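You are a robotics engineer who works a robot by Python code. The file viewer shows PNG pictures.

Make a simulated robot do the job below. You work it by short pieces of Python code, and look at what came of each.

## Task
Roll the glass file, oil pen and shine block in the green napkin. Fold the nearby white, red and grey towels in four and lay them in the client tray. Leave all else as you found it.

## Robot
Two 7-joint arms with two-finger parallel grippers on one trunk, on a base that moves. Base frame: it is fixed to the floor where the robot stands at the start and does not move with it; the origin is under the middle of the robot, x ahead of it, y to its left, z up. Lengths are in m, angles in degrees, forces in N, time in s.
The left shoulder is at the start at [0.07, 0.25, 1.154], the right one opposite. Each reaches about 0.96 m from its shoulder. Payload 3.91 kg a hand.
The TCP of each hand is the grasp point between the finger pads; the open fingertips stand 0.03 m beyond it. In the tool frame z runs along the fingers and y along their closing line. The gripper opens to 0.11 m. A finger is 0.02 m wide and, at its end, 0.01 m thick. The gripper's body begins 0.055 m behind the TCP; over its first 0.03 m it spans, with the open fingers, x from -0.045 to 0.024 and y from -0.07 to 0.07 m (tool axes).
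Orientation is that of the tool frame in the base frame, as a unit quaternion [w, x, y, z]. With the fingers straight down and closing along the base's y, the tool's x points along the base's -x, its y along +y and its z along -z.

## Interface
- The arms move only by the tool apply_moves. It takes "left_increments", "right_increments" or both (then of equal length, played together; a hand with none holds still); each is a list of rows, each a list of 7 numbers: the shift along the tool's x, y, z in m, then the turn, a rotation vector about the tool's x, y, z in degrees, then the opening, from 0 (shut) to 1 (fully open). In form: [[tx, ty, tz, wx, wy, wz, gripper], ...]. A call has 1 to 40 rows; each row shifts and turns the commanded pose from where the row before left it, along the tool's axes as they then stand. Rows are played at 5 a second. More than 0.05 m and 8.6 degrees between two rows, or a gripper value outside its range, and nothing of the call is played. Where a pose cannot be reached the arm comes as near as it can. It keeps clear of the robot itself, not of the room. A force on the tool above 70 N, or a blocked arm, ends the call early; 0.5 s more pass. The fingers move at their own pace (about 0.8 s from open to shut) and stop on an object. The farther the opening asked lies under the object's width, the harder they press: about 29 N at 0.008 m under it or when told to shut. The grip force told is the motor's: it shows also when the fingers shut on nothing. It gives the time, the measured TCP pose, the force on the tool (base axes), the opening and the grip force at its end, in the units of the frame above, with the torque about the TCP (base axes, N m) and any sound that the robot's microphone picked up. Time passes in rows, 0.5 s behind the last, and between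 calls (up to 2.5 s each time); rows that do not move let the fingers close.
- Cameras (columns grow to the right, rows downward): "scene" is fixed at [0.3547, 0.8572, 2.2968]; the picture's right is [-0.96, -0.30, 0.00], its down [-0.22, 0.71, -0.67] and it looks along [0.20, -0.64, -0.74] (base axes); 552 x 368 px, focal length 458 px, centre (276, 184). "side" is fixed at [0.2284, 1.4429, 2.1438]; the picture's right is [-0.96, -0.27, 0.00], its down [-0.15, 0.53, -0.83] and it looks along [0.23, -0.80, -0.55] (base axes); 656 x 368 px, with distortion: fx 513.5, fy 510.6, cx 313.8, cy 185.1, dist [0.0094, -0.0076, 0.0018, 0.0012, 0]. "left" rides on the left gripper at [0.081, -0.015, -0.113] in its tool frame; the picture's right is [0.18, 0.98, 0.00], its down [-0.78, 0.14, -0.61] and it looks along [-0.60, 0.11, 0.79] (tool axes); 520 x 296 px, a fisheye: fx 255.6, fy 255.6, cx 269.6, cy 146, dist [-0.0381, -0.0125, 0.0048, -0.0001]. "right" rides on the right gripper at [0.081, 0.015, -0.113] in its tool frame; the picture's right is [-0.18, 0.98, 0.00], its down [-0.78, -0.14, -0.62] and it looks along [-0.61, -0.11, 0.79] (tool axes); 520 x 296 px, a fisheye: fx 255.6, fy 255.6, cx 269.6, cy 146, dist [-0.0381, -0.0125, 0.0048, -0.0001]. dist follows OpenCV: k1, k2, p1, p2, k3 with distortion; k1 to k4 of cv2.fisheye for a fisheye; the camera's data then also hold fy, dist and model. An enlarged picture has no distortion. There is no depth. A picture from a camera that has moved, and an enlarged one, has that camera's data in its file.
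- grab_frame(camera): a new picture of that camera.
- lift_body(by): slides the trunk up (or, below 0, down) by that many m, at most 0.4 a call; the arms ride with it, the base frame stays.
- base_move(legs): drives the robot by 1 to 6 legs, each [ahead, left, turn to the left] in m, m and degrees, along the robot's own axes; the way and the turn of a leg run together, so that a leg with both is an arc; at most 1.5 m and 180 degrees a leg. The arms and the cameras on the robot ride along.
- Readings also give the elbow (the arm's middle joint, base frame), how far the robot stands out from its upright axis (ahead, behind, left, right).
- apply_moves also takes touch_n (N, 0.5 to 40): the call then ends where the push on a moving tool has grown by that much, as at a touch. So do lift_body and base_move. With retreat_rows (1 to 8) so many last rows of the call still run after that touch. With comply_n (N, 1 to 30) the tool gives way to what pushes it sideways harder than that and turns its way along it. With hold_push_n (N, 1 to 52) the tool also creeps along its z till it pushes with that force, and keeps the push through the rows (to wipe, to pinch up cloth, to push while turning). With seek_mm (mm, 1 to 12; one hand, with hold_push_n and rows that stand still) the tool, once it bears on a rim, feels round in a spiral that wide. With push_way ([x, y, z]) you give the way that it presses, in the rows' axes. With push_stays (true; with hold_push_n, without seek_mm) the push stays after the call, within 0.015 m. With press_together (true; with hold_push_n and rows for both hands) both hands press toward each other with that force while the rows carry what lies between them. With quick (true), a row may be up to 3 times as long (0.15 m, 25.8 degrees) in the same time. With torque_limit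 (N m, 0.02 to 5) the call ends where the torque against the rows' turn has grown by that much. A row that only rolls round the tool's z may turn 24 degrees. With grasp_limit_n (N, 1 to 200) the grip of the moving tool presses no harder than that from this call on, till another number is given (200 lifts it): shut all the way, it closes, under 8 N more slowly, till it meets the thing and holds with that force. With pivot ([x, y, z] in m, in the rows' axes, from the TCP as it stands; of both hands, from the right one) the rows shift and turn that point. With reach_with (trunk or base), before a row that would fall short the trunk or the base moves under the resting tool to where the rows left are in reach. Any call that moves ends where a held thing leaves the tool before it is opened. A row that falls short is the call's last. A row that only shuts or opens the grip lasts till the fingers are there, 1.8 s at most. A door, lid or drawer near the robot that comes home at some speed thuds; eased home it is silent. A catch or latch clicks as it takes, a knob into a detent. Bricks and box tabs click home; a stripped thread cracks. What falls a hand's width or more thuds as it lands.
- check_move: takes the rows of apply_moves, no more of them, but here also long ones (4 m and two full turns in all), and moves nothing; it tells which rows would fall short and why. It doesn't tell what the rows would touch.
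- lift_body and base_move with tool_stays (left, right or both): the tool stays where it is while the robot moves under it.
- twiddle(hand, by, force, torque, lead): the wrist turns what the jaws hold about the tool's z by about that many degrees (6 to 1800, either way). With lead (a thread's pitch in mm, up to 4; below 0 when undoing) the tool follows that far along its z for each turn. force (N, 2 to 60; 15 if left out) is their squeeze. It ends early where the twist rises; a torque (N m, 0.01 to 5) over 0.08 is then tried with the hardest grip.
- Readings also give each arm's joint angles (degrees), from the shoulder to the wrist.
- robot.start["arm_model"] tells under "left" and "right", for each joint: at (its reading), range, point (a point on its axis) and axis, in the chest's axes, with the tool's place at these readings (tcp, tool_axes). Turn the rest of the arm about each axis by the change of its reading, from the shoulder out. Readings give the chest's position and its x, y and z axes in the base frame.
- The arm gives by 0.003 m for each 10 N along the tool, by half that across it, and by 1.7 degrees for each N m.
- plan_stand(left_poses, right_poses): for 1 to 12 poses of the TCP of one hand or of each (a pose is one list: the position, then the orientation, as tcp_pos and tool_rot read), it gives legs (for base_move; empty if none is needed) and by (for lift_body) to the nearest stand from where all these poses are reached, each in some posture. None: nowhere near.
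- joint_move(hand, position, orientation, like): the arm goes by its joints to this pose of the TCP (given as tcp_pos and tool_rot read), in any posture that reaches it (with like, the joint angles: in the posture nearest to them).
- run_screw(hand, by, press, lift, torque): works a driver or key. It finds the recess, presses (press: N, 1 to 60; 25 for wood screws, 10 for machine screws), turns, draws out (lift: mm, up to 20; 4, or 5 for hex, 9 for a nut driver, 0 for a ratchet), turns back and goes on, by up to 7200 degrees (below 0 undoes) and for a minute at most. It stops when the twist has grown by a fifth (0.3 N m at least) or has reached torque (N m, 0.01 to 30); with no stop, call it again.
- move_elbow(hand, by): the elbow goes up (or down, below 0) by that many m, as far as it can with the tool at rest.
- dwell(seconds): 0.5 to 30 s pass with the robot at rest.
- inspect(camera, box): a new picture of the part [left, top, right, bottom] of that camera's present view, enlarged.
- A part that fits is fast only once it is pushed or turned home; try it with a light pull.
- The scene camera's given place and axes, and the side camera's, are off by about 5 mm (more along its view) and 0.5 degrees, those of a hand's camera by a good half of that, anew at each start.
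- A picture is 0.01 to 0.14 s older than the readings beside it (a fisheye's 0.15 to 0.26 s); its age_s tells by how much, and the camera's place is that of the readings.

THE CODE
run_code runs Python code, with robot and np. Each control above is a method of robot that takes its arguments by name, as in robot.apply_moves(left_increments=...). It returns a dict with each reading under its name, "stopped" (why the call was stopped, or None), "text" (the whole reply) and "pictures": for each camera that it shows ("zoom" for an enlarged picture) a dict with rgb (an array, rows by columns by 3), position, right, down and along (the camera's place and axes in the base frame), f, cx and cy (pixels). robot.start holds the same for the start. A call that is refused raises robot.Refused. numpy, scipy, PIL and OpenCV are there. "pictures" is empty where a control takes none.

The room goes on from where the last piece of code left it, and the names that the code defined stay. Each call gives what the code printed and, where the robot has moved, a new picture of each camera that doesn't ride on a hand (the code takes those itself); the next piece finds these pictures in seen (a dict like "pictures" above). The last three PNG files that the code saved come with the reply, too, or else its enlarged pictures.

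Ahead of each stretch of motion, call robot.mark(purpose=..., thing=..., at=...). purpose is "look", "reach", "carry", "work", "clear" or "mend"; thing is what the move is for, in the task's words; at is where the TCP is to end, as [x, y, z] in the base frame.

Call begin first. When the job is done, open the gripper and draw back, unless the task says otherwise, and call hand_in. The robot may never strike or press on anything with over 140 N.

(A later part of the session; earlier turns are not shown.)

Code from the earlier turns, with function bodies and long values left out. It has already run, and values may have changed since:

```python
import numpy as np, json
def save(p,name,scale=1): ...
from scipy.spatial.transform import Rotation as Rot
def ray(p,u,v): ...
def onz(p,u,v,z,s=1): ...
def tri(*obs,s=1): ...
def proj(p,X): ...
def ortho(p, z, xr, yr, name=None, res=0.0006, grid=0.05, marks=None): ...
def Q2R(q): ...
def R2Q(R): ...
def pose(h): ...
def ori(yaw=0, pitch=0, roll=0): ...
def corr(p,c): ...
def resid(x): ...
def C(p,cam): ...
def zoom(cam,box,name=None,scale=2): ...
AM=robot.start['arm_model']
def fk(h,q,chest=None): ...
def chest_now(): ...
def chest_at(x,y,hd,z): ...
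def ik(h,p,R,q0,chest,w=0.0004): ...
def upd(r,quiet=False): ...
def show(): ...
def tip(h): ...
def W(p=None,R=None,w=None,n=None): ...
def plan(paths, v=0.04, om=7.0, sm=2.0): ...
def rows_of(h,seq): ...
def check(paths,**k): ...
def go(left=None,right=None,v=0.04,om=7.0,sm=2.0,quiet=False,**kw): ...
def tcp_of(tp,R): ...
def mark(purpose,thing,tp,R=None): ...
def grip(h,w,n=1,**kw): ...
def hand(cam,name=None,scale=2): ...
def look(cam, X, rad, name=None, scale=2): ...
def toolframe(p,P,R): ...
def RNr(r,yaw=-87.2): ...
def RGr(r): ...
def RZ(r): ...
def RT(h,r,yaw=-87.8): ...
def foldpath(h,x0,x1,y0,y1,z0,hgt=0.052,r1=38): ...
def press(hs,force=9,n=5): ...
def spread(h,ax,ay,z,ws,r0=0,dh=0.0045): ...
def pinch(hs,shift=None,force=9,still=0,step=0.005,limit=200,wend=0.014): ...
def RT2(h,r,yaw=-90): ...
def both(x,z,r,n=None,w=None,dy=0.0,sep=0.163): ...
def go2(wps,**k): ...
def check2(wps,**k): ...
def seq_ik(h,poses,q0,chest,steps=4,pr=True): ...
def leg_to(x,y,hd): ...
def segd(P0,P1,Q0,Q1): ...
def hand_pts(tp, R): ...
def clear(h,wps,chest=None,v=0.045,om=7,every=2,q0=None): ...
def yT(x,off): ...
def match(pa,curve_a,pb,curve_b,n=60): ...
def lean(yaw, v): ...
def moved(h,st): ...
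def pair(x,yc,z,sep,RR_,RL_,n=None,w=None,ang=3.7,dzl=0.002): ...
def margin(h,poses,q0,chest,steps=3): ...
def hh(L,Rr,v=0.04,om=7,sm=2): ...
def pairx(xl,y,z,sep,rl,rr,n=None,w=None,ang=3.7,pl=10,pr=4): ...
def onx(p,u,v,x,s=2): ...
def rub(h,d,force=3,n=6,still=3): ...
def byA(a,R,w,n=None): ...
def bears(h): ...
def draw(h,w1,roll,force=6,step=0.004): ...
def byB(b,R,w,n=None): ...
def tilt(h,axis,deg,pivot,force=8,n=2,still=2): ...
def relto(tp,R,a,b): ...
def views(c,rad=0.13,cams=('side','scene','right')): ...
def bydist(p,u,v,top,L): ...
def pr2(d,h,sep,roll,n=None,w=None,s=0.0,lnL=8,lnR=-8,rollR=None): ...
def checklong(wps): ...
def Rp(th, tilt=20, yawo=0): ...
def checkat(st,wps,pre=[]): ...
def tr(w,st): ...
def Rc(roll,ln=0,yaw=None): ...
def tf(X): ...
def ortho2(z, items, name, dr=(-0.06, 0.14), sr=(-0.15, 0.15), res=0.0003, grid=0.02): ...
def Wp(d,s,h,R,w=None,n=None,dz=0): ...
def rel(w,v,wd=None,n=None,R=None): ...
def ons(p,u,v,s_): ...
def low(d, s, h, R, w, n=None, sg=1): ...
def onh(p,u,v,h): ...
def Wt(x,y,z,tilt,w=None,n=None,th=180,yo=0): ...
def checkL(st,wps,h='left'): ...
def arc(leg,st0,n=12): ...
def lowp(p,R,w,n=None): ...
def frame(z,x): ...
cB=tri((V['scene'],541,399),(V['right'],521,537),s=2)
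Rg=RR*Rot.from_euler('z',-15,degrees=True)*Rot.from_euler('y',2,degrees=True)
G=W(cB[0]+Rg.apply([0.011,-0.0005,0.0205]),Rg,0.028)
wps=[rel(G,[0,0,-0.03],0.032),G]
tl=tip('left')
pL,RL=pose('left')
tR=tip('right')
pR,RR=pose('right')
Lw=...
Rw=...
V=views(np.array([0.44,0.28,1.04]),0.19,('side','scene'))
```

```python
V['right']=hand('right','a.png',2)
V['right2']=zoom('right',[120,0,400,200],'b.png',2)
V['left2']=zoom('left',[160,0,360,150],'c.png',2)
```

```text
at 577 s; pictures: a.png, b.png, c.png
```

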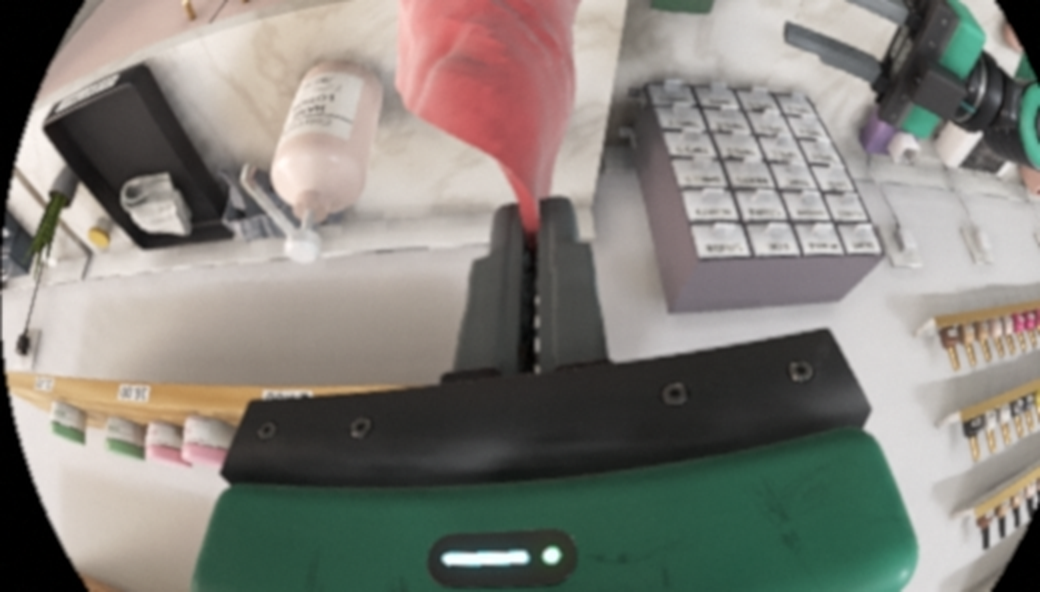

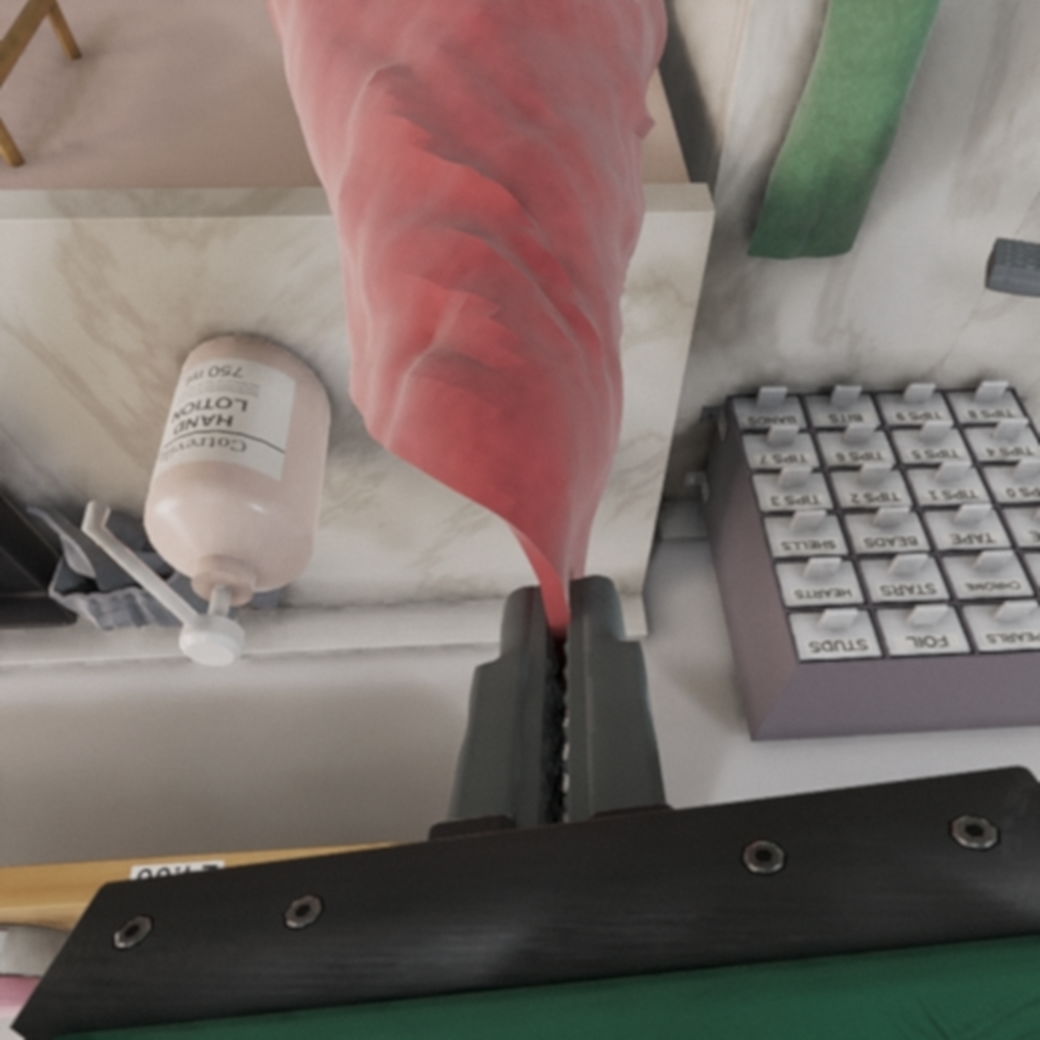

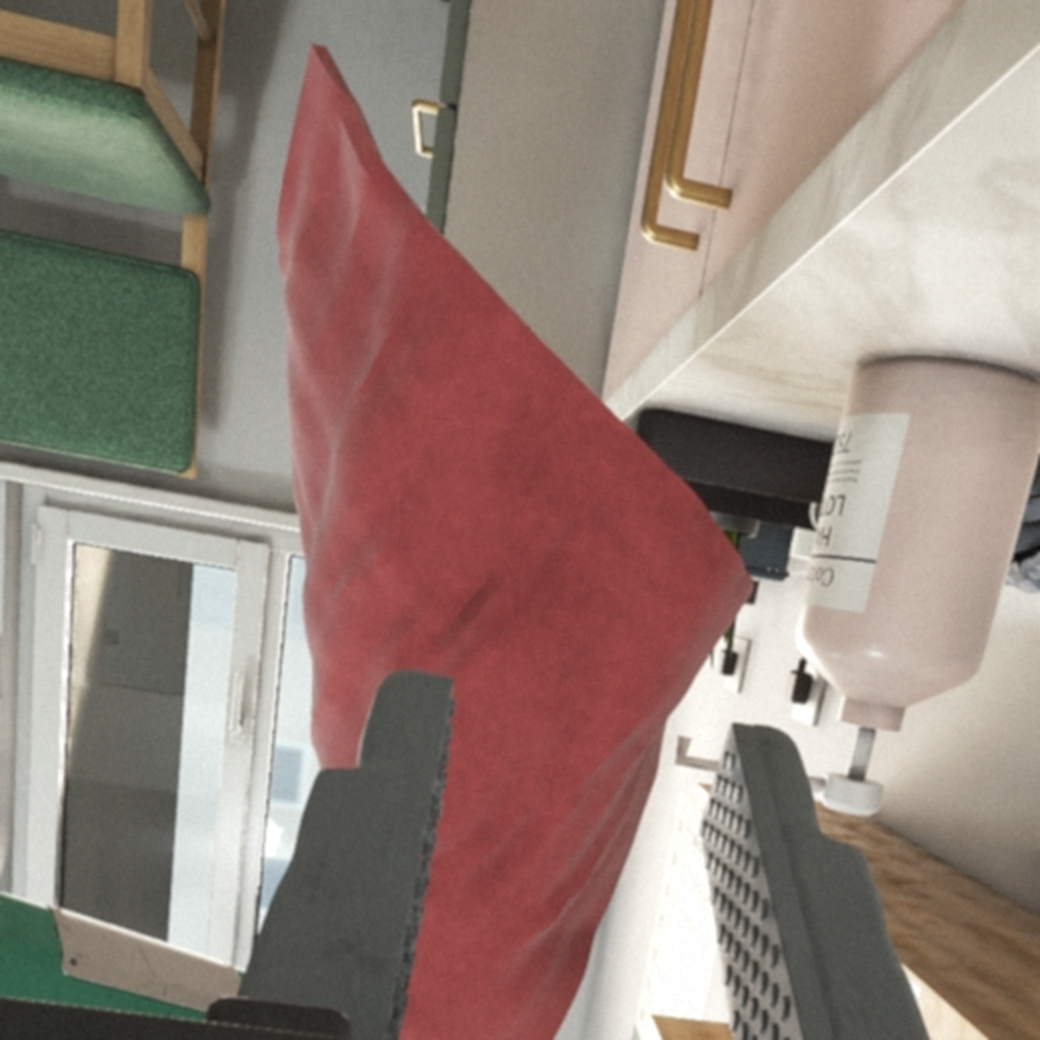

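```python
print(AM['right']['range'])
for P in ((0.42,0.22,1.21),(0.42,0.15,1.21),(0.42,0.15,1.15)):
  for yw in(-130,-165):
    for pt in (10,25,40):
        ws=[W(P,ori(-45,15,0)),W(P,ori(-100,pt*0.7,0)),W(P,ori(yw,pt,0))]
        r_=robot.check_move(right_increments=rows_of('right',[(w['p']-w['R'].apply([0,0,.03]),w['R'],0.0) for w in ws]));print(P,yw,pt,r_['text'][:160].replace('\n',' '))
```

```text
[[-66.0, 170.0], [-23.0, 147.0], [-147.0, 147.0], [2.0, 144.0], [-164.0, 164.0], [-115.0, 115.0], [-172.0, 172.0]]
(0.42, 0.22, 1.21) -130 10 every row is in reach
(0.42, 0.22, 1.21) -130 25 every row is in reach
(0.42, 0.22, 1.21) -130 40 every row is in reach
(0.42, 0.22, 1.21) -165 10 every row is in reach
(0.42, 0.22, 1.21) -165 25 every row is in reach
(0.42, 0.22, 1.21) -165 40 every row is in reach
(0.42, 0.15, 1.21) -130 10 every row is in reach
(0.42, 0.15, 1.21) -130 25 every row is in reach
(0.42, 0.15, 1.21) -130 40 every row is in reach
(0.42, 0.15, 1.21) -165 10 every row is in reach
(0.42, 0.15, 1.21) -165 25 every row is in reach
(0.42, 0.15, 1.21) -165 40 every row is in reach
(0.42, 0.15, 1.15) -130 10 every row is in reach
(0.42, 0.15, 1.15) -130 25 every row is in reach
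(0.42, 0.15, 1.15) -130 40 every row is in reach
(0.42, 0.15, 1.15) -165 10 every row is in reach
(0.42, 0.15, 1.15) -165 25 every row is in reach
(0.42, 0.15, 1.15) -165 40 every row is in reach
at 577 s; pictures: scene, side
```

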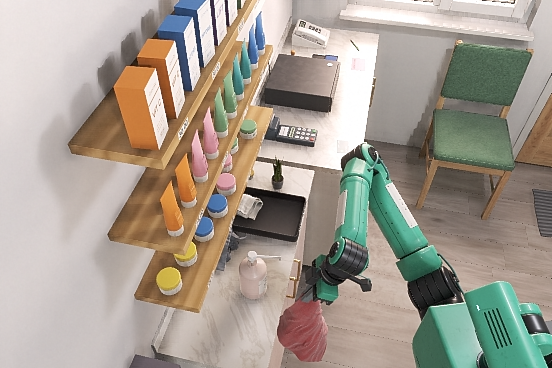

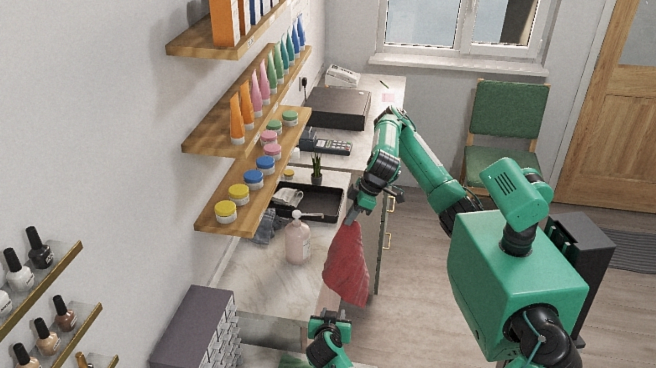

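```python
Rw=[W((0.445,0.245,1.21),ori(-45,22,0)),W((0.435,0.23,1.21),ori(-100,28,0)),W((0.43,0.22,1.21),ori(-155,38,0))]
check({'right':Rw});hh([W()],Rw);clear('right',Rw)
mark('work','red towel',Rw[-1]['p'],Rw[-1]['R'])
r=go(right=Rw,om=7.5)
V=views(np.array([0.43,0.23,1.04]),0.19,('side','scene'));V['left']=zoom('left',[160,0,380,200],'c.png',2)
```

```text
27 rows: every row is in reach
hand-hand clearance (np.float64(0.206), 17)
end q [ 152.   40. -145.  106.  -27.  107.   38.] joint margin 2.0
   nozzle (np.float64(0.215), 'hand', 26, array([ 0.369, -0.036,  1.457]))
   lotion (np.float64(0.26), 'hand', 26, array([ 0.369, -0.036,  1.457]))
   shelf (np.float64(0.117), 'hand', 26, array([ 0.369, -0.036,  1.457]))
   plant (np.float64(0.443), 'upper', 0, array([ 0.386, -0.122,  1.356]))
   roll (np.float64(0.452), 'hand', 0, array([ 0.386, -0.122,  1.356]))
   counter (np.float64(0.333), 'hand', 0, array([ 0.386, -0.122,  1.356]))
   chest (np.float64(0.307), 'hand', 26, array([ 0.369, -0.036,  1.457]))
   rim (np.float64(0.41), 'upper', 0, array([ 0.386, -0.122,  1.356]))
t 582.2 stopped None base [-0.0487, 0.3255, 24.5] chest z 1.1889
left tip [0.4386 0.4511 1.0307] z [ 0.11 -0.92 -0.37] y [0.99 0.11 0.  ] F [0.9, 0.4, 0.1] w 0.04 gf 0.0 q [58.3, 27.3, -60.2, 103.3, 112.9, -58.5, -50.1] elb [0.129, 0.866, 1.0069]
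right tip [0.4305 0.2204 1.2099] z [-0.56 -0.26 -0.79] y [ 0.43 -0.91  0.  ] F [0.3, 0.1, -0.6] w 0.0029 gf 28.8 q [146.5, 46.2, -135.0, 106.1, -29.6, 110.8, 44.9] elb [0.3878, -0.055, 1.4211]
  > right joints allow a turn about the tool's z of: [130.0, -220.0]
at 584 s; pictures: scene, side, a.png, b.png, c.png
```

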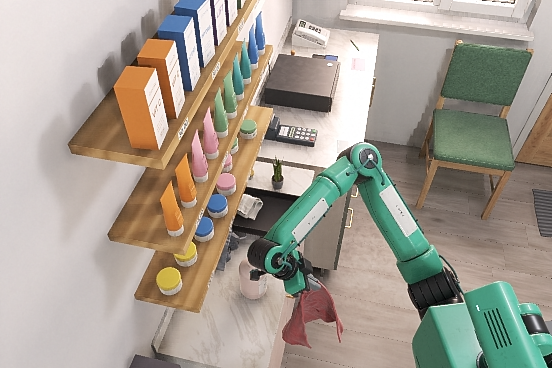

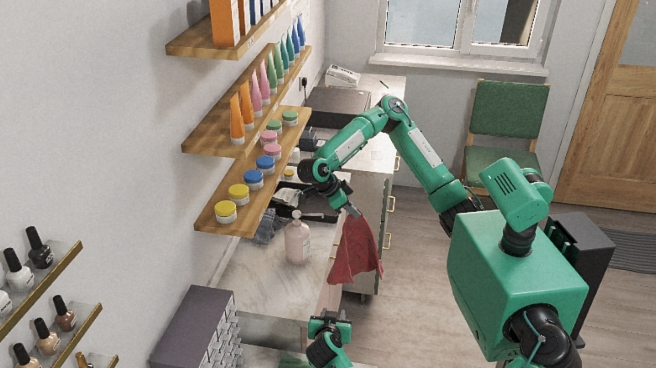

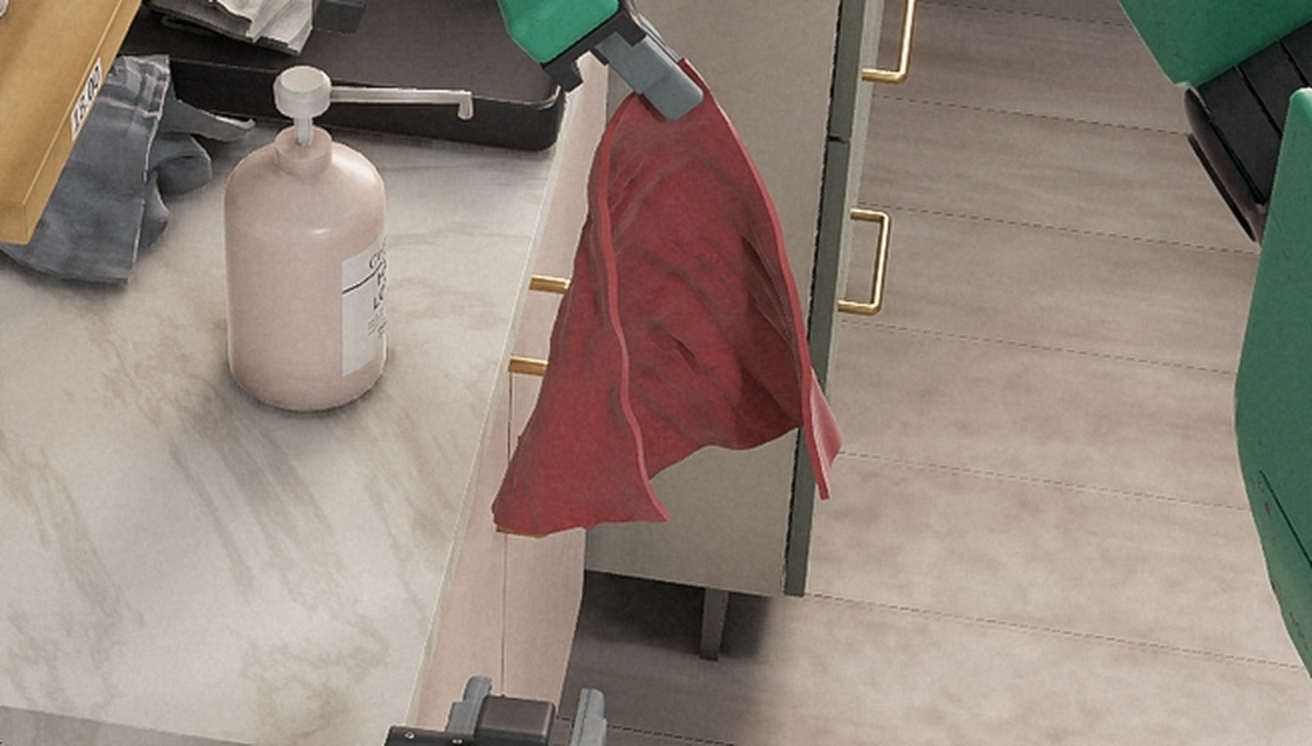

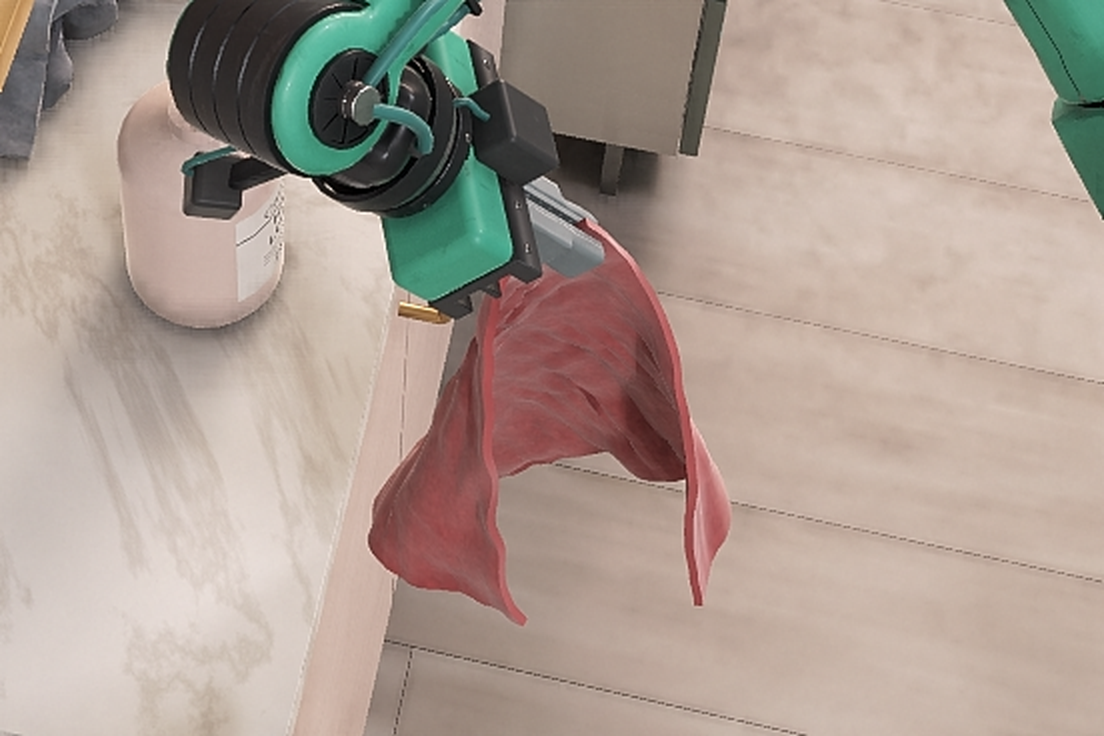

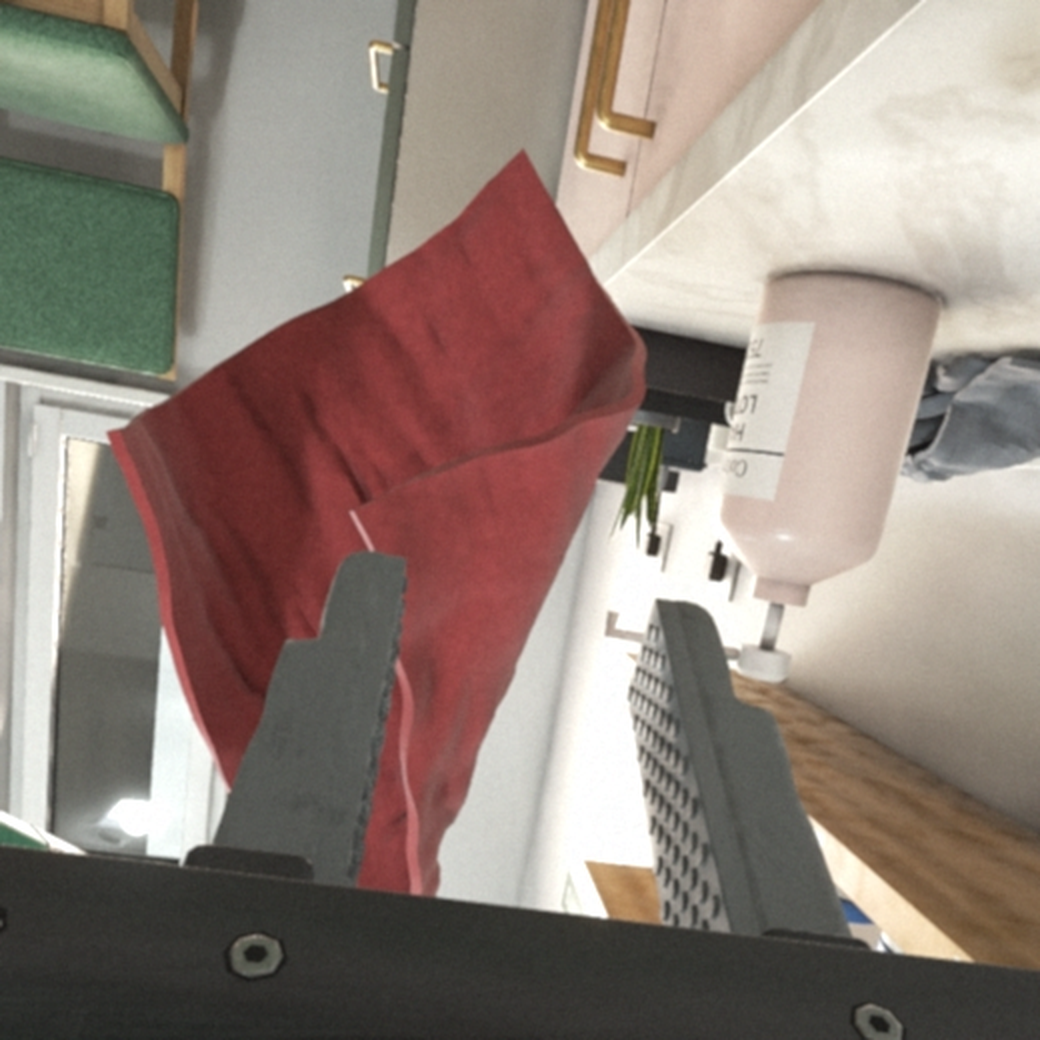

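```python
cA=tri((V['side'],666,519),(V['scene'],523,623),(V['left'],351,512),s=2);print('A',cA)
print('C1',tri((V['side'],825,497),(V['scene'],699,604),(V['left'],112,433),s=2),'diag',tri((V['side'],497,515),(V['left'],524,150),s=2))
print('up');up=match(V['scene'],[(512,607),(503,585),(500,555),(494,520)],V['left'],[(353,512),(372,550),(400,660),(408,700),(404,760),(411,820),(415,890)])
print('up2');up2=match(V['side'],[(652,495),(642,465),(635,425),(625,390)],V['left'],[(353,512),(372,550),(400,660),(408,700),(404,760),(411,820),(415,890)])
print('dn');dn=match(V['scene'],[(505,614),(488,604),(465,594),(440,589)],V['left'],[(351,512),(385,494),(420,480),(480,455),(540,440),(600,412),(640,400)])
print('dn2');dn2=match(V['side'],[(645,520),(620,522),(595,524),(570,529)],V['left'],[(351,512),(385,494),(420,480),(480,455),(540,440),(600,412),(640,400)])
for nm,c in(('up',up),('up2',up2),('dn',dn),('dn2',dn2)): print(nm,[((u-cA[0])/np.linalg.norm(u-cA[0])).round(2) for u in c],[round(np.linalg.norm(u-cA[0]),3) for u in c])
```

```text
A (array([0.4149, 0.3149, 1.0251]), [0.0058, 0.0083, 0.0025])
C1 (array([0.3397, 0.275 , 1.0167]), [0.005, 0.0056, 0.0029]) diag (array([0.4914, 0.2034, 0.8923]), [0.0288, 0.0288])
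up
(512, 607) [392. 630.] (array([0.4282, 0.3234, 1.0566]), [0.0, 0.0])
(503, 585) [404. 681.] (array([0.434 , 0.3211, 1.0721]), [0.0, 0.0])
(500, 555) [405. 746.] (array([0.4374, 0.3172, 1.0939]), [0.0, 0.0])
(494, 520) [410. 811.] (array([0.4426, 0.3125, 1.1173]), [0.0, 0.0])
up2
(652, 495) [365. 535.] (array([0.4178, 0.3064, 1.0318]), [0.0003, 0.0003])
(642, 465) [381. 585.] (array([0.4245, 0.3024, 1.0465]), [0.0001, 0.0001])
(635, 425) [392. 630.] (array([0.4308, 0.2918, 1.0619]), [0.0002, 0.0002])
(625, 390) [405. 687.] (array([0.4376, 0.2894, 1.0812]), [0.0002, 0.0002])
dn
(505, 614) [428. 477.] (array([0.4335, 0.3084, 1.0115]), [0.0003, 0.0003])
(488, 604) [457. 465.] (array([0.4427, 0.3038, 1.0066]), [0.0001, 0.0001])
(465, 594) [496. 451.] (array([0.455 , 0.2996, 1.0004]), [0.0003, 0.0003])
(440, 589) [542. 439.] (array([0.4685, 0.2982, 0.9943]), [0.0003, 0.0003])
dn2
(645, 520) [379. 497.] (array([0.4199, 0.3119, 1.0196]), [0.0001, 0.0001])
(620, 522) [423. 479.] (array([0.4325, 0.3093, 1.0124]), [0.0002, 0.0002])
(595, 524) [471. 459.] (array([0.4462, 0.3058, 1.0041]), [0.0003, 0.0003])
(570, 529) [512. 447.] (array([0.4581, 0.3072, 0.9987]), [0.0001, 0.0001])
up [array([0.38, 0.24, 0.89]), array([0.37, 0.12, 0.92]), array([0.31, 0.03, 0.95]), array([ 0.29, -0.02,  0.96])] [np.float64(0.035), np.float64(0.051), np.float64(0.072), np.float64(0.096)]
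up2 [array([ 0.26, -0.76,  0.6 ]), array([ 0.36, -0.47,  0.81]), array([ 0.35, -0.5 ,  0.79]), array([ 0.35, -0.39,  0.85])] [np.float64(0.011), np.float64(0.027), np.float64(0.046), np.float64(0.066)]
dn [array([ 0.78, -0.27, -0.57]), array([ 0.79, -0.31, -0.53]), array([ 0.81, -0.31, -0.5 ]), array([ 0.84, -0.26, -0.48])] [np.float64(0.024), np.float64(0.035), np.float64(0.05), np.float64(0.064)]
dn2 [array([ 0.63, -0.37, -0.68]), array([ 0.79, -0.25, -0.57]), array([ 0.81, -0.23, -0.54]), array([ 0.84, -0.15, -0.52])] [np.float64(0.008), np.float64(0.022), np.float64(0.039), np.float64(0.051)]
at 584 s; pictures: none, as the robot has not moved
```

```python
V=views(np.array([0.43,0.31,1.04]),0.07,('side','scene','left'))
```

```text
at 586 s; pictures: a.png, b.png, c.png
```

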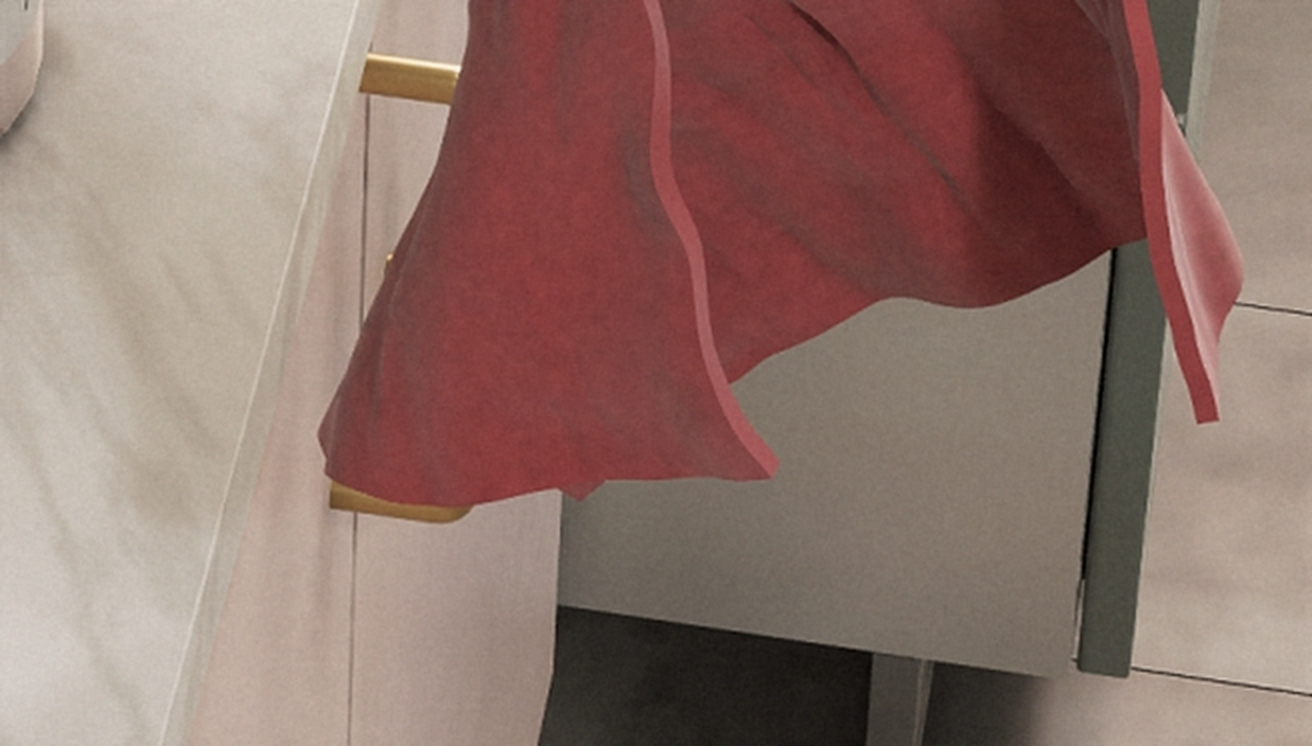

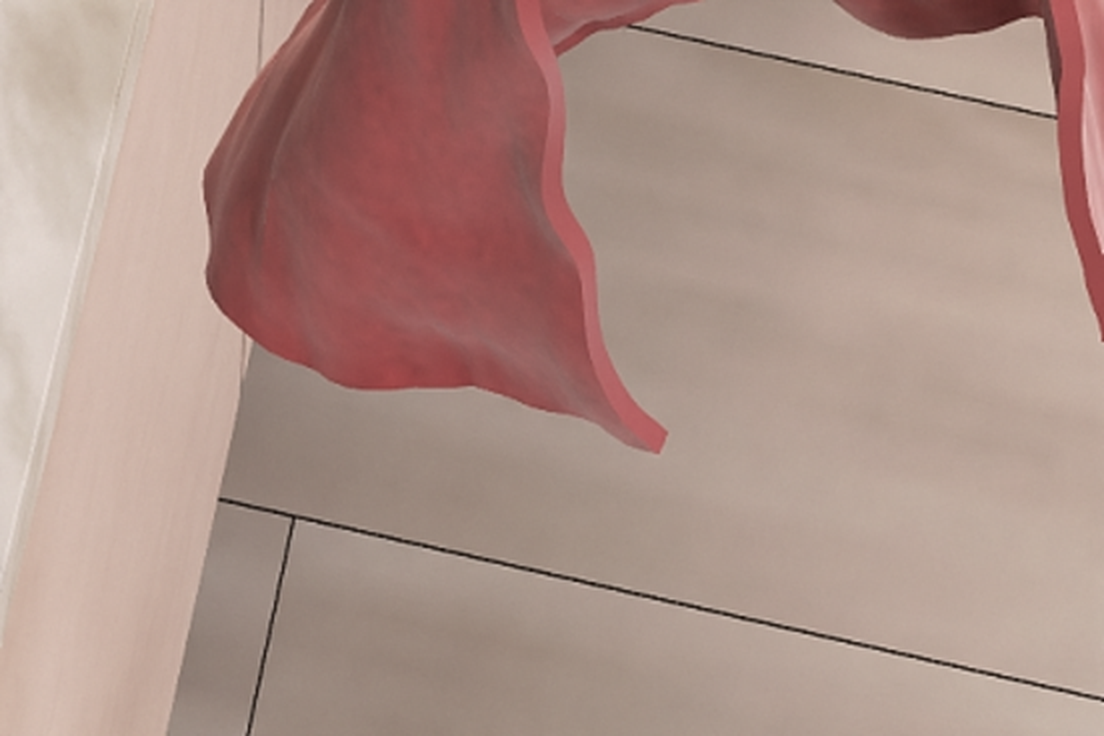

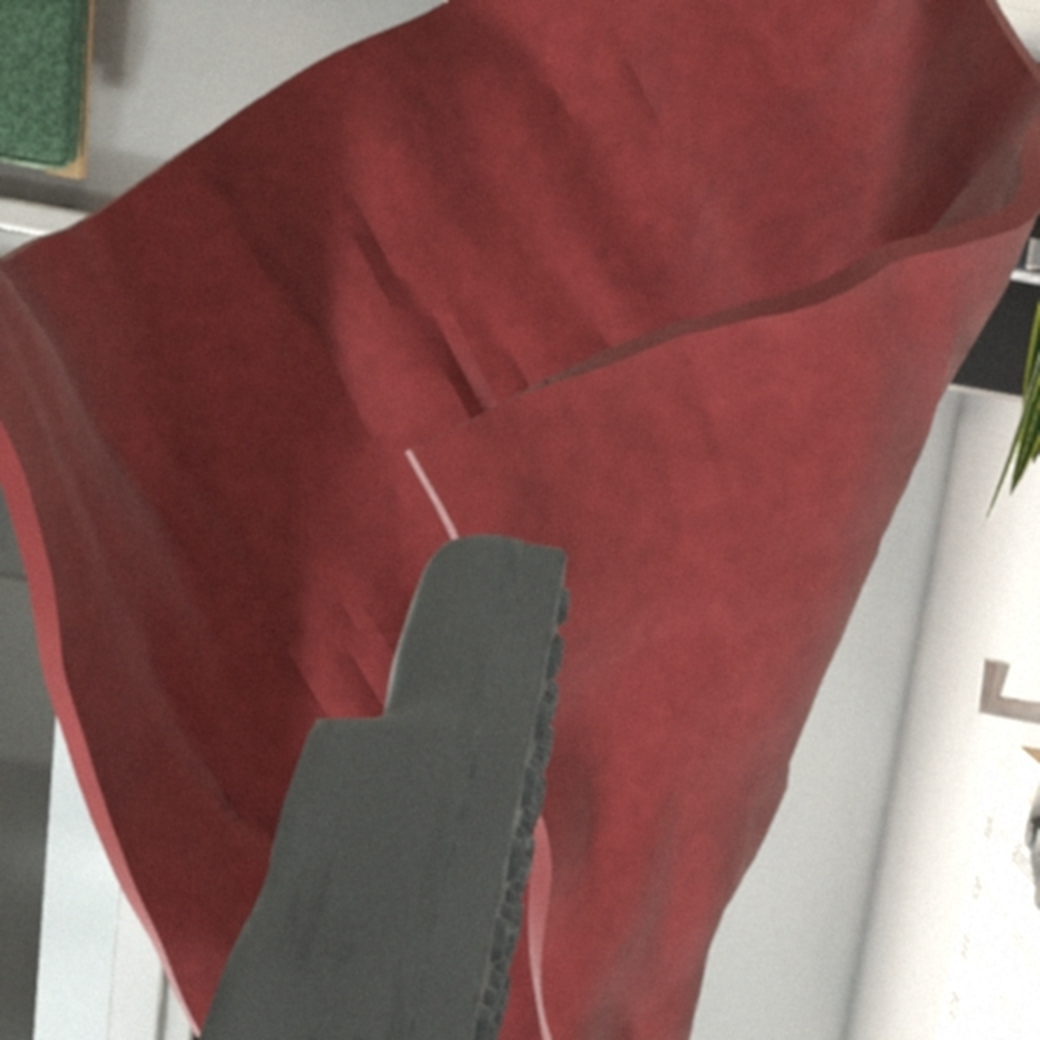

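```python
cA=tri((V['side'],772,478),(V['scene'],659,453),(V['left'],411,451),s=2);print('A',cA, tri((V['side'],772,478),(V['left'],411,451),s=2),tri((V['scene'],659,453),(V['left'],411,451),s=2),tri((V['side'],772,478),(V['scene'],659,453),s=2))
UL=[(411,451),(460,540),(510,700),(545,820),(551,880),(541,970),(551,1040)]
DL=[(411,451),(480,415),(560,383),(660,343),(800,308),(900,262)]
print('up');up=match(V['scene'],[(635,430),(612,403),(595,375),(586,330)],V['left'],UL)
print('up2');up2=match(V['side'],[(745,450),(722,412),(702,360),(692,290)],V['left'],UL)
print('dn');dn=match(V['scene'],[(625,440),(590,418),(540,409),(475,386)],V['left'],DL)
print('dn2');dn2=match(V['side'],[(735,479),(690,476),(640,479),(590,483)],V['left'],DL)
for nm,c in(('up',up),('up2',up2),('dn',dn),('dn2',dn2)): print(nm,[((u-cA[0])/np.linalg.norm(u-cA[0])).round(2) for u in c],[round(np.linalg.norm(u-cA[0]),3) for u in c])
```

```text
A (array([0.4086, 0.3131, 1.0253]), [0.0012, 0.0018, 0.0016]) (array([0.4077, 0.3154, 1.0257]), [0.0007, 0.0007]) (array([0.4085, 0.3123, 1.0258]), [0.0015, 0.0015]) (array([0.4099, 0.3096, 1.0199]), [0.0005, 0.0005])
up
(635, 430) [456. 533.] (array([0.4147, 0.3138, 1.0361]), [0.0001, 0.0001])
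(612, 403) [483. 612.] (array([0.4195, 0.3147, 1.0466]), [0.0001, 0.0001])
(595, 375) [501. 672.] (array([0.4233, 0.3143, 1.055 ]), [0.0001, 0.0001])
(586, 330) [514. 712.] (array([0.4263, 0.3096, 1.0614]), [0.0001, 0.0001])
up2
(745, 450) [451. 524.] (array([0.4135, 0.3183, 1.0345]), [0.0001, 0.0001])
(722, 412) [476. 592.] (array([0.4182, 0.3188, 1.0434]), [0.0001, 0.0001])
(702, 360) [498. 662.] (array([0.4228, 0.3164, 1.0533]), [0.0001, 0.0001])
(692, 290) [516. 722.] (array([0.4269, 0.3087, 1.063 ]), [0.0, 0.0])
dn
(625, 440) [482. 414.] (array([0.4166, 0.3089, 1.0192]), [0.0002, 0.0002])
(590, 418) [540. 391.] (array([0.4243, 0.3048, 1.0147]), [0.0001, 0.0001])
(540, 409) [606. 364.] (array([0.4336, 0.3036, 1.0095]), [0.0001, 0.0001])
(475, 386) [699. 333.] (array([0.4468, 0.3   , 1.0028]), [0.0, 0.0])
dn2
(735, 479) [482. 414.] (array([0.4163, 0.3109, 1.0191]), [0.0, 0.0])
(690, 476) [548. 388.] (array([0.4254, 0.3073, 1.0141]), [0.0001, 0.0001])
(640, 479) [623. 358.] (array([0.4356, 0.3048, 1.0081]), [0.0001, 0.0001])
(590, 483) [691. 335.] (array([0.4453, 0.3036, 1.0034]), [0.0001, 0.0001])
up [array([0.49, 0.06, 0.87]), array([0.46, 0.07, 0.89]), array([0.44, 0.04, 0.9 ]), array([ 0.44, -0.09,  0.89])] [np.float64(0.012), np.float64(0.024), np.float64(0.033), np.float64(0.04)]
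up2 [array([0.42, 0.45, 0.79]), array([0.45, 0.27, 0.85]), array([0.45, 0.1 , 0.89]), array([ 0.43, -0.1 ,  0.89])] [np.float64(0.012), np.float64(0.021), np.float64(0.032), np.float64(0.042)]
dn [array([ 0.74, -0.39, -0.55]), array([ 0.76, -0.4 , -0.51]), array([ 0.81, -0.31, -0.51]), array([ 0.83, -0.28, -0.49])] [np.float64(0.011), np.float64(0.021), np.float64(0.031), np.float64(0.046)]
dn2 [array([ 0.76, -0.22, -0.61]), array([ 0.8 , -0.28, -0.53]), array([ 0.82, -0.25, -0.52]), array([ 0.84, -0.22, -0.5 ])] [np.float64(0.01), np.float64(0.021), np.float64(0.033), np.float64(0.044)]
at 586 s; pictures: none, as the robot has not moved
```

```python
A=np.array([0.408,0.314,1.0257]);Rg=frame((0.78,-0.35,-0.51),(-0.46,-0.08,-0.88));print(Rg.as_matrix().round(2))
G=W(A+Rg.apply([-0.011,0,0.0205]),Rg,0.03)
Lw=[W((0.385,0.40,1.055),ori(-50,62,0)),rel(G,[0,0,-0.06],0.036)]
check({'left':Lw+[G]});clear('left',Lw+[G]);hh(Lw+[G],[W()]);print(Lw[-1]['p'])
```

```text
[[-0.56  0.27  0.78]
 [-0.04  0.94 -0.35]
 [-0.83 -0.23 -0.51]]
14 rows: every row is in reach
end q [ 46.  -2. -68. 124.  11. -87.  56.] joint margin 9.0
   nozzle (np.float64(0.253), 'hand', 13, array([0.191, 0.674, 0.916]))
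   lotion (np.float64(0.262), 'hand', 13, array([0.191, 0.674, 0.916]))
   shelf (np.float64(0.273), 'hand', 0, array([0.127, 0.869, 1.008]))
   plant (np.float64(0.712), 'hand', 13, array([0.191, 0.674, 0.916]))
   roll (np.float64(0.203), 'hand', 0, array([0.127, 0.869, 1.008]))
   counter (np.float64(0.172), 'hand', 13, array([0.191, 0.674, 0.916]))
   chest (np.float64(0.225), 'hand', 0, array([0.127, 0.869, 1.008]))
   rim (np.float64(0.458), 'hand', 13, array([0.191, 0.674, 0.916]))
hand-hand clearance (np.float64(0.119), 13)
[0.3832 0.3283 1.055 ]
at 586 s; pictures: scene, side
```

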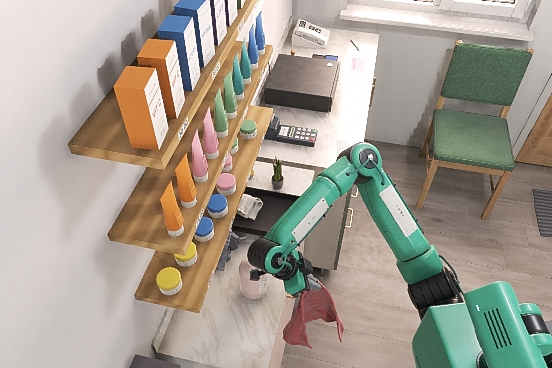

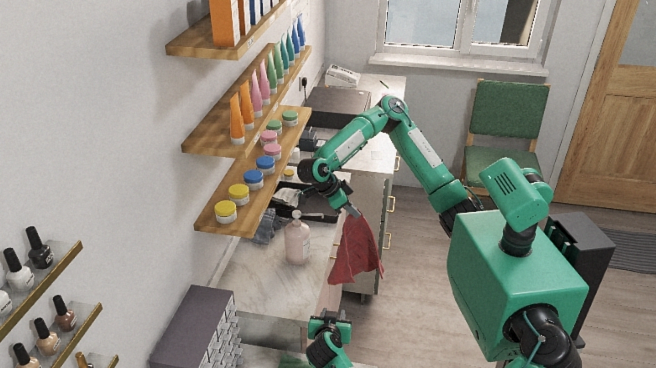

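```python
upv=np.array([0.46,0.08,0.88]);upv/=np.linalg.norm(upv);zz=np.array([0.74,-0.5,-0.45]);zz-=upv*(zz@upv);Rg=frame(zz,-upv);print(Rg.as_matrix().round(2))
G=W(A+Rg.apply([-0.011,0,0.0205]),Rg,0.03)
Lw=[W((0.39,0.395,1.05),ori(-55,64,0)),rel(G,[0,0,-0.055],0.036)]
mark('reach','red towel',G['p'],Rg)
r=go(left=Lw,v=0.035)
V=views(np.array([0.41,0.315,1.03]),0.06,('side','scene','left'))
```

```text
[[-0.46  0.41  0.79]
 [-0.08  0.87 -0.49]
 [-0.88 -0.29 -0.37]]
t 589.1 stopped None base [-0.0487, 0.3255, 24.5] chest z 1.1887
left tip [0.3858 0.3316 1.0481] z [ 0.79 -0.49 -0.37] y [ 0.41  0.87 -0.28] F [0.8, 0.1, -0.3] w 0.0371 gf 0.1 q [44.4, 7.6, -68.3, 134.6, 12.7, -76.6, 56.7] elb [0.1569, 0.7331, 0.9088]
right tip [0.4304 0.2202 1.2096] z [-0.56 -0.26 -0.79] y [ 0.43 -0.9   0.  ] F [0.5, -0.2, -0.7] w 0.0029 gf 29.0 q [146.5, 46.0, -134.9, 106.0, -29.5, 110.8, 44.9] elb [0.3878, -0.055, 1.4211]
  > left joints allow a turn about the tool's z of: [250.0, -70.0]
at 589 s; pictures: scene, side, a.png, b.png, c.png
```

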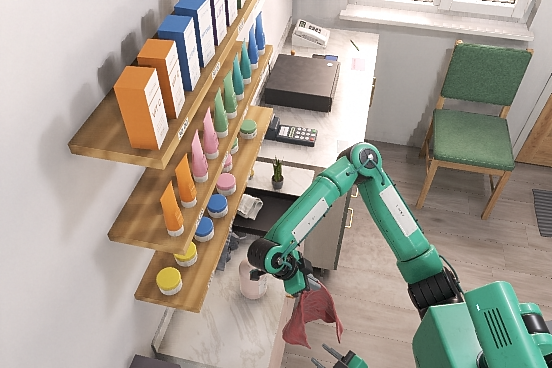

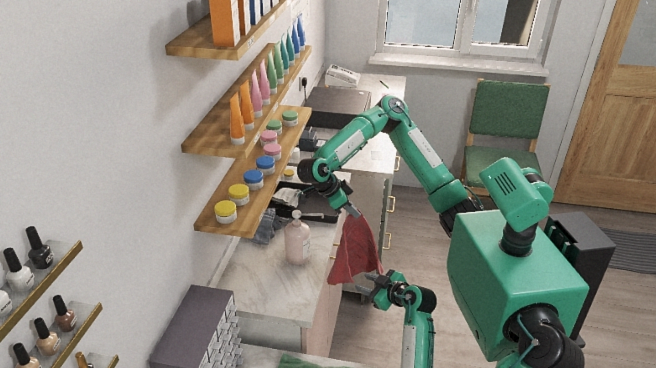

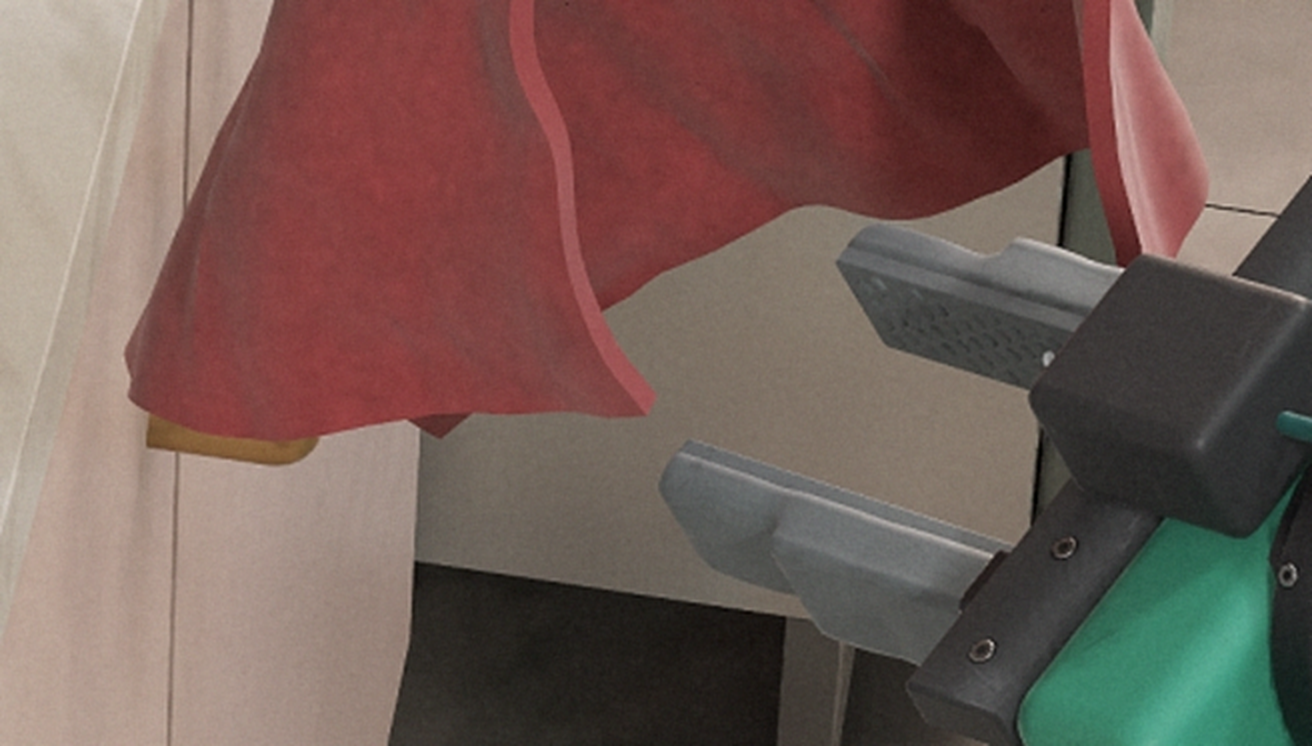

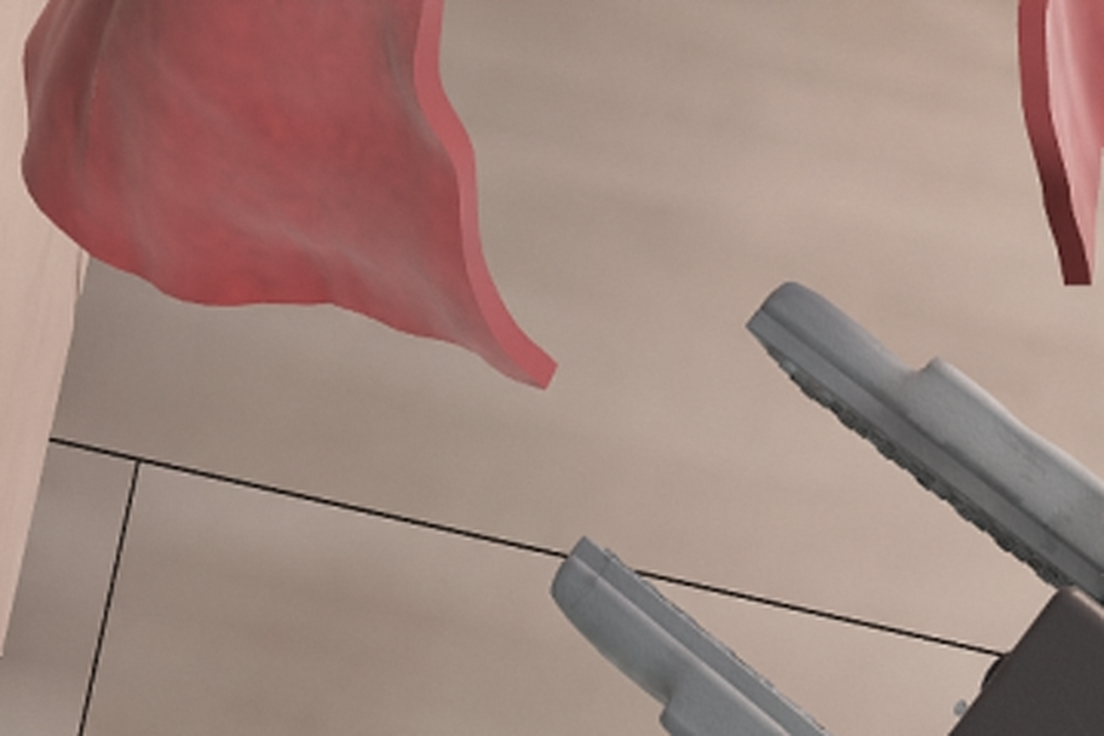

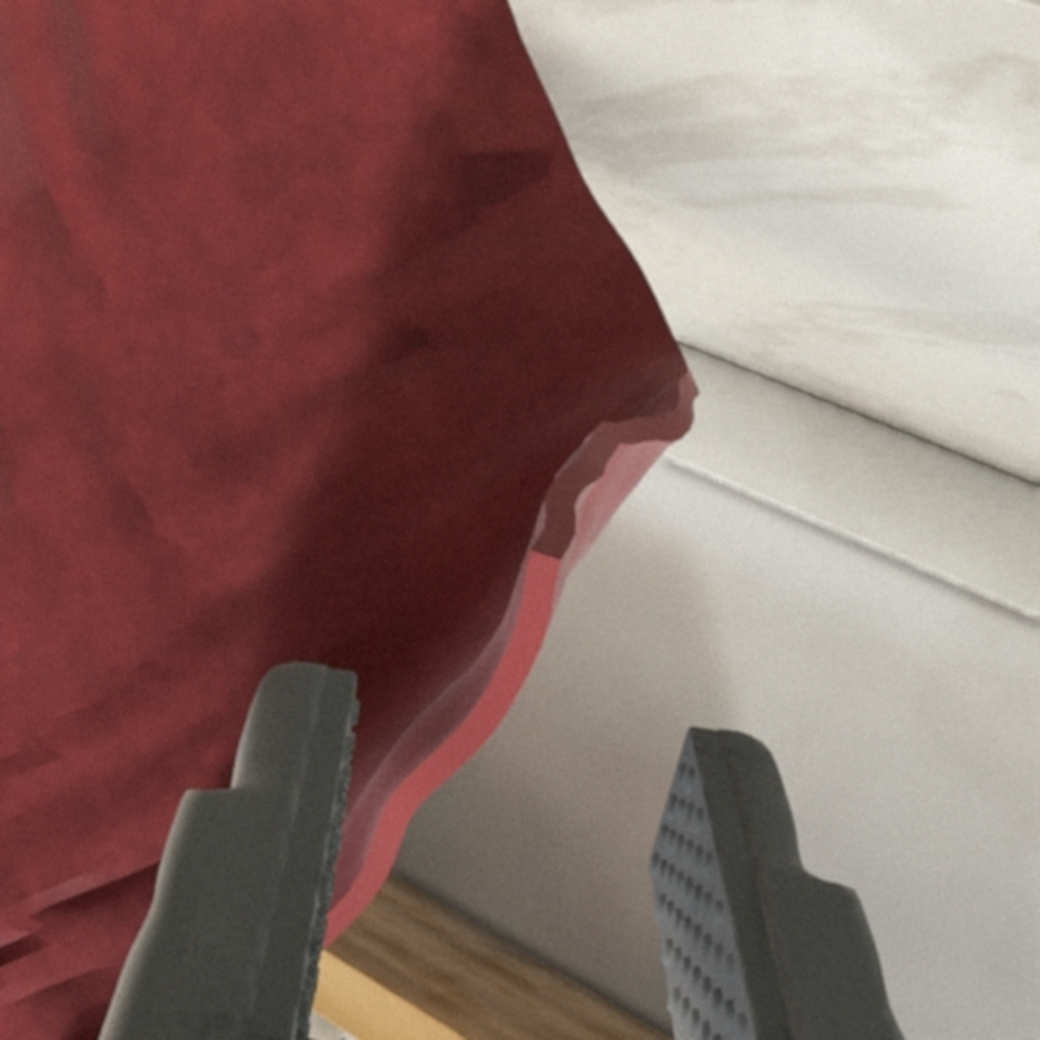

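```python
cA=tri((V['side'],651,408),(V['scene'],551,377),(V['left'],546,555),s=2);print(cA)
pL,RL=pose('left');tl=tip('left');print('in tool',RL.inv().apply(cA[0]-tl))
for nm,ob,loc in (('near finger, camera side',((V['side'],885,343),(V['left'],356,671)),[0.01,-0.0185,0]),('near finger, other side',((V['side'],836,264),(V['scene'],746,323)),[-0.01,-0.0185,0]),('far finger',((V['side'],690,440),(V['scene'],584,538)),[-0.01,0.0185,0])):
    X=tri(*ob,s=2);print(nm,RL.inv().apply(X[0]-tl),X[1],loc)
```

```text
(array([0.4125, 0.3134, 1.0244]), [0.0011, 0.0021, 0.0019])
in tool [0.01   0.002  0.0387]
near finger, camera side [ 0.007  -0.0194  0.0008] [0.0009, 0.0009] [0.01, -0.0185, 0]
near finger, other side [-0.0067 -0.023   0.0068] [0.0004, 0.0004] [-0.01, -0.0185, 0]
far finger [-0.0084  0.0166  0.0052] [0.0005, 0.0005] [-0.01, 0.0185, 0]
at 589 s; pictures: none, as the robot has not moved
```

```python
G=W(tl+RL.apply([-0.0015,0.003,0.056]),RL,0.028)
r=go(left=[G],v=0.025,sm=1,quiet=True)
r=grip('left',0)
V=views(G['p'],0.05,('side','scene','left'))
```

```text
t 591.3 stopped None base [-0.0487, 0.3255, 24.5] chest z 1.1892
left tip [0.4319 0.3067 1.0276] z [ 0.78 -0.5  -0.37] y [ 0.41  0.86 -0.29] F [0.9, 0.1, 0.4] w 0.0029 gf 29.1 q [44.8, 4.9, -69.5, 125.3, 11.8, -69.9, 56.1] elb [0.1667, 0.7159, 0.9111]
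right tip [0.4303 0.2202 1.2096] z [-0.56 -0.26 -0.79] y [ 0.43 -0.9   0.  ] F [0.4, 0.0, -0.8] w 0.0029 gf 29.2 q [146.5, 46.0, -135.0, 106.1, -29.6, 110.7, 44.9] elb [0.389, -0.0549, 1.4219]
  > left joints allow a turn about the tool's z of: [230.0, -60.0]
at 591 s; pictures: scene, side, a.png, b.png, c.png
```

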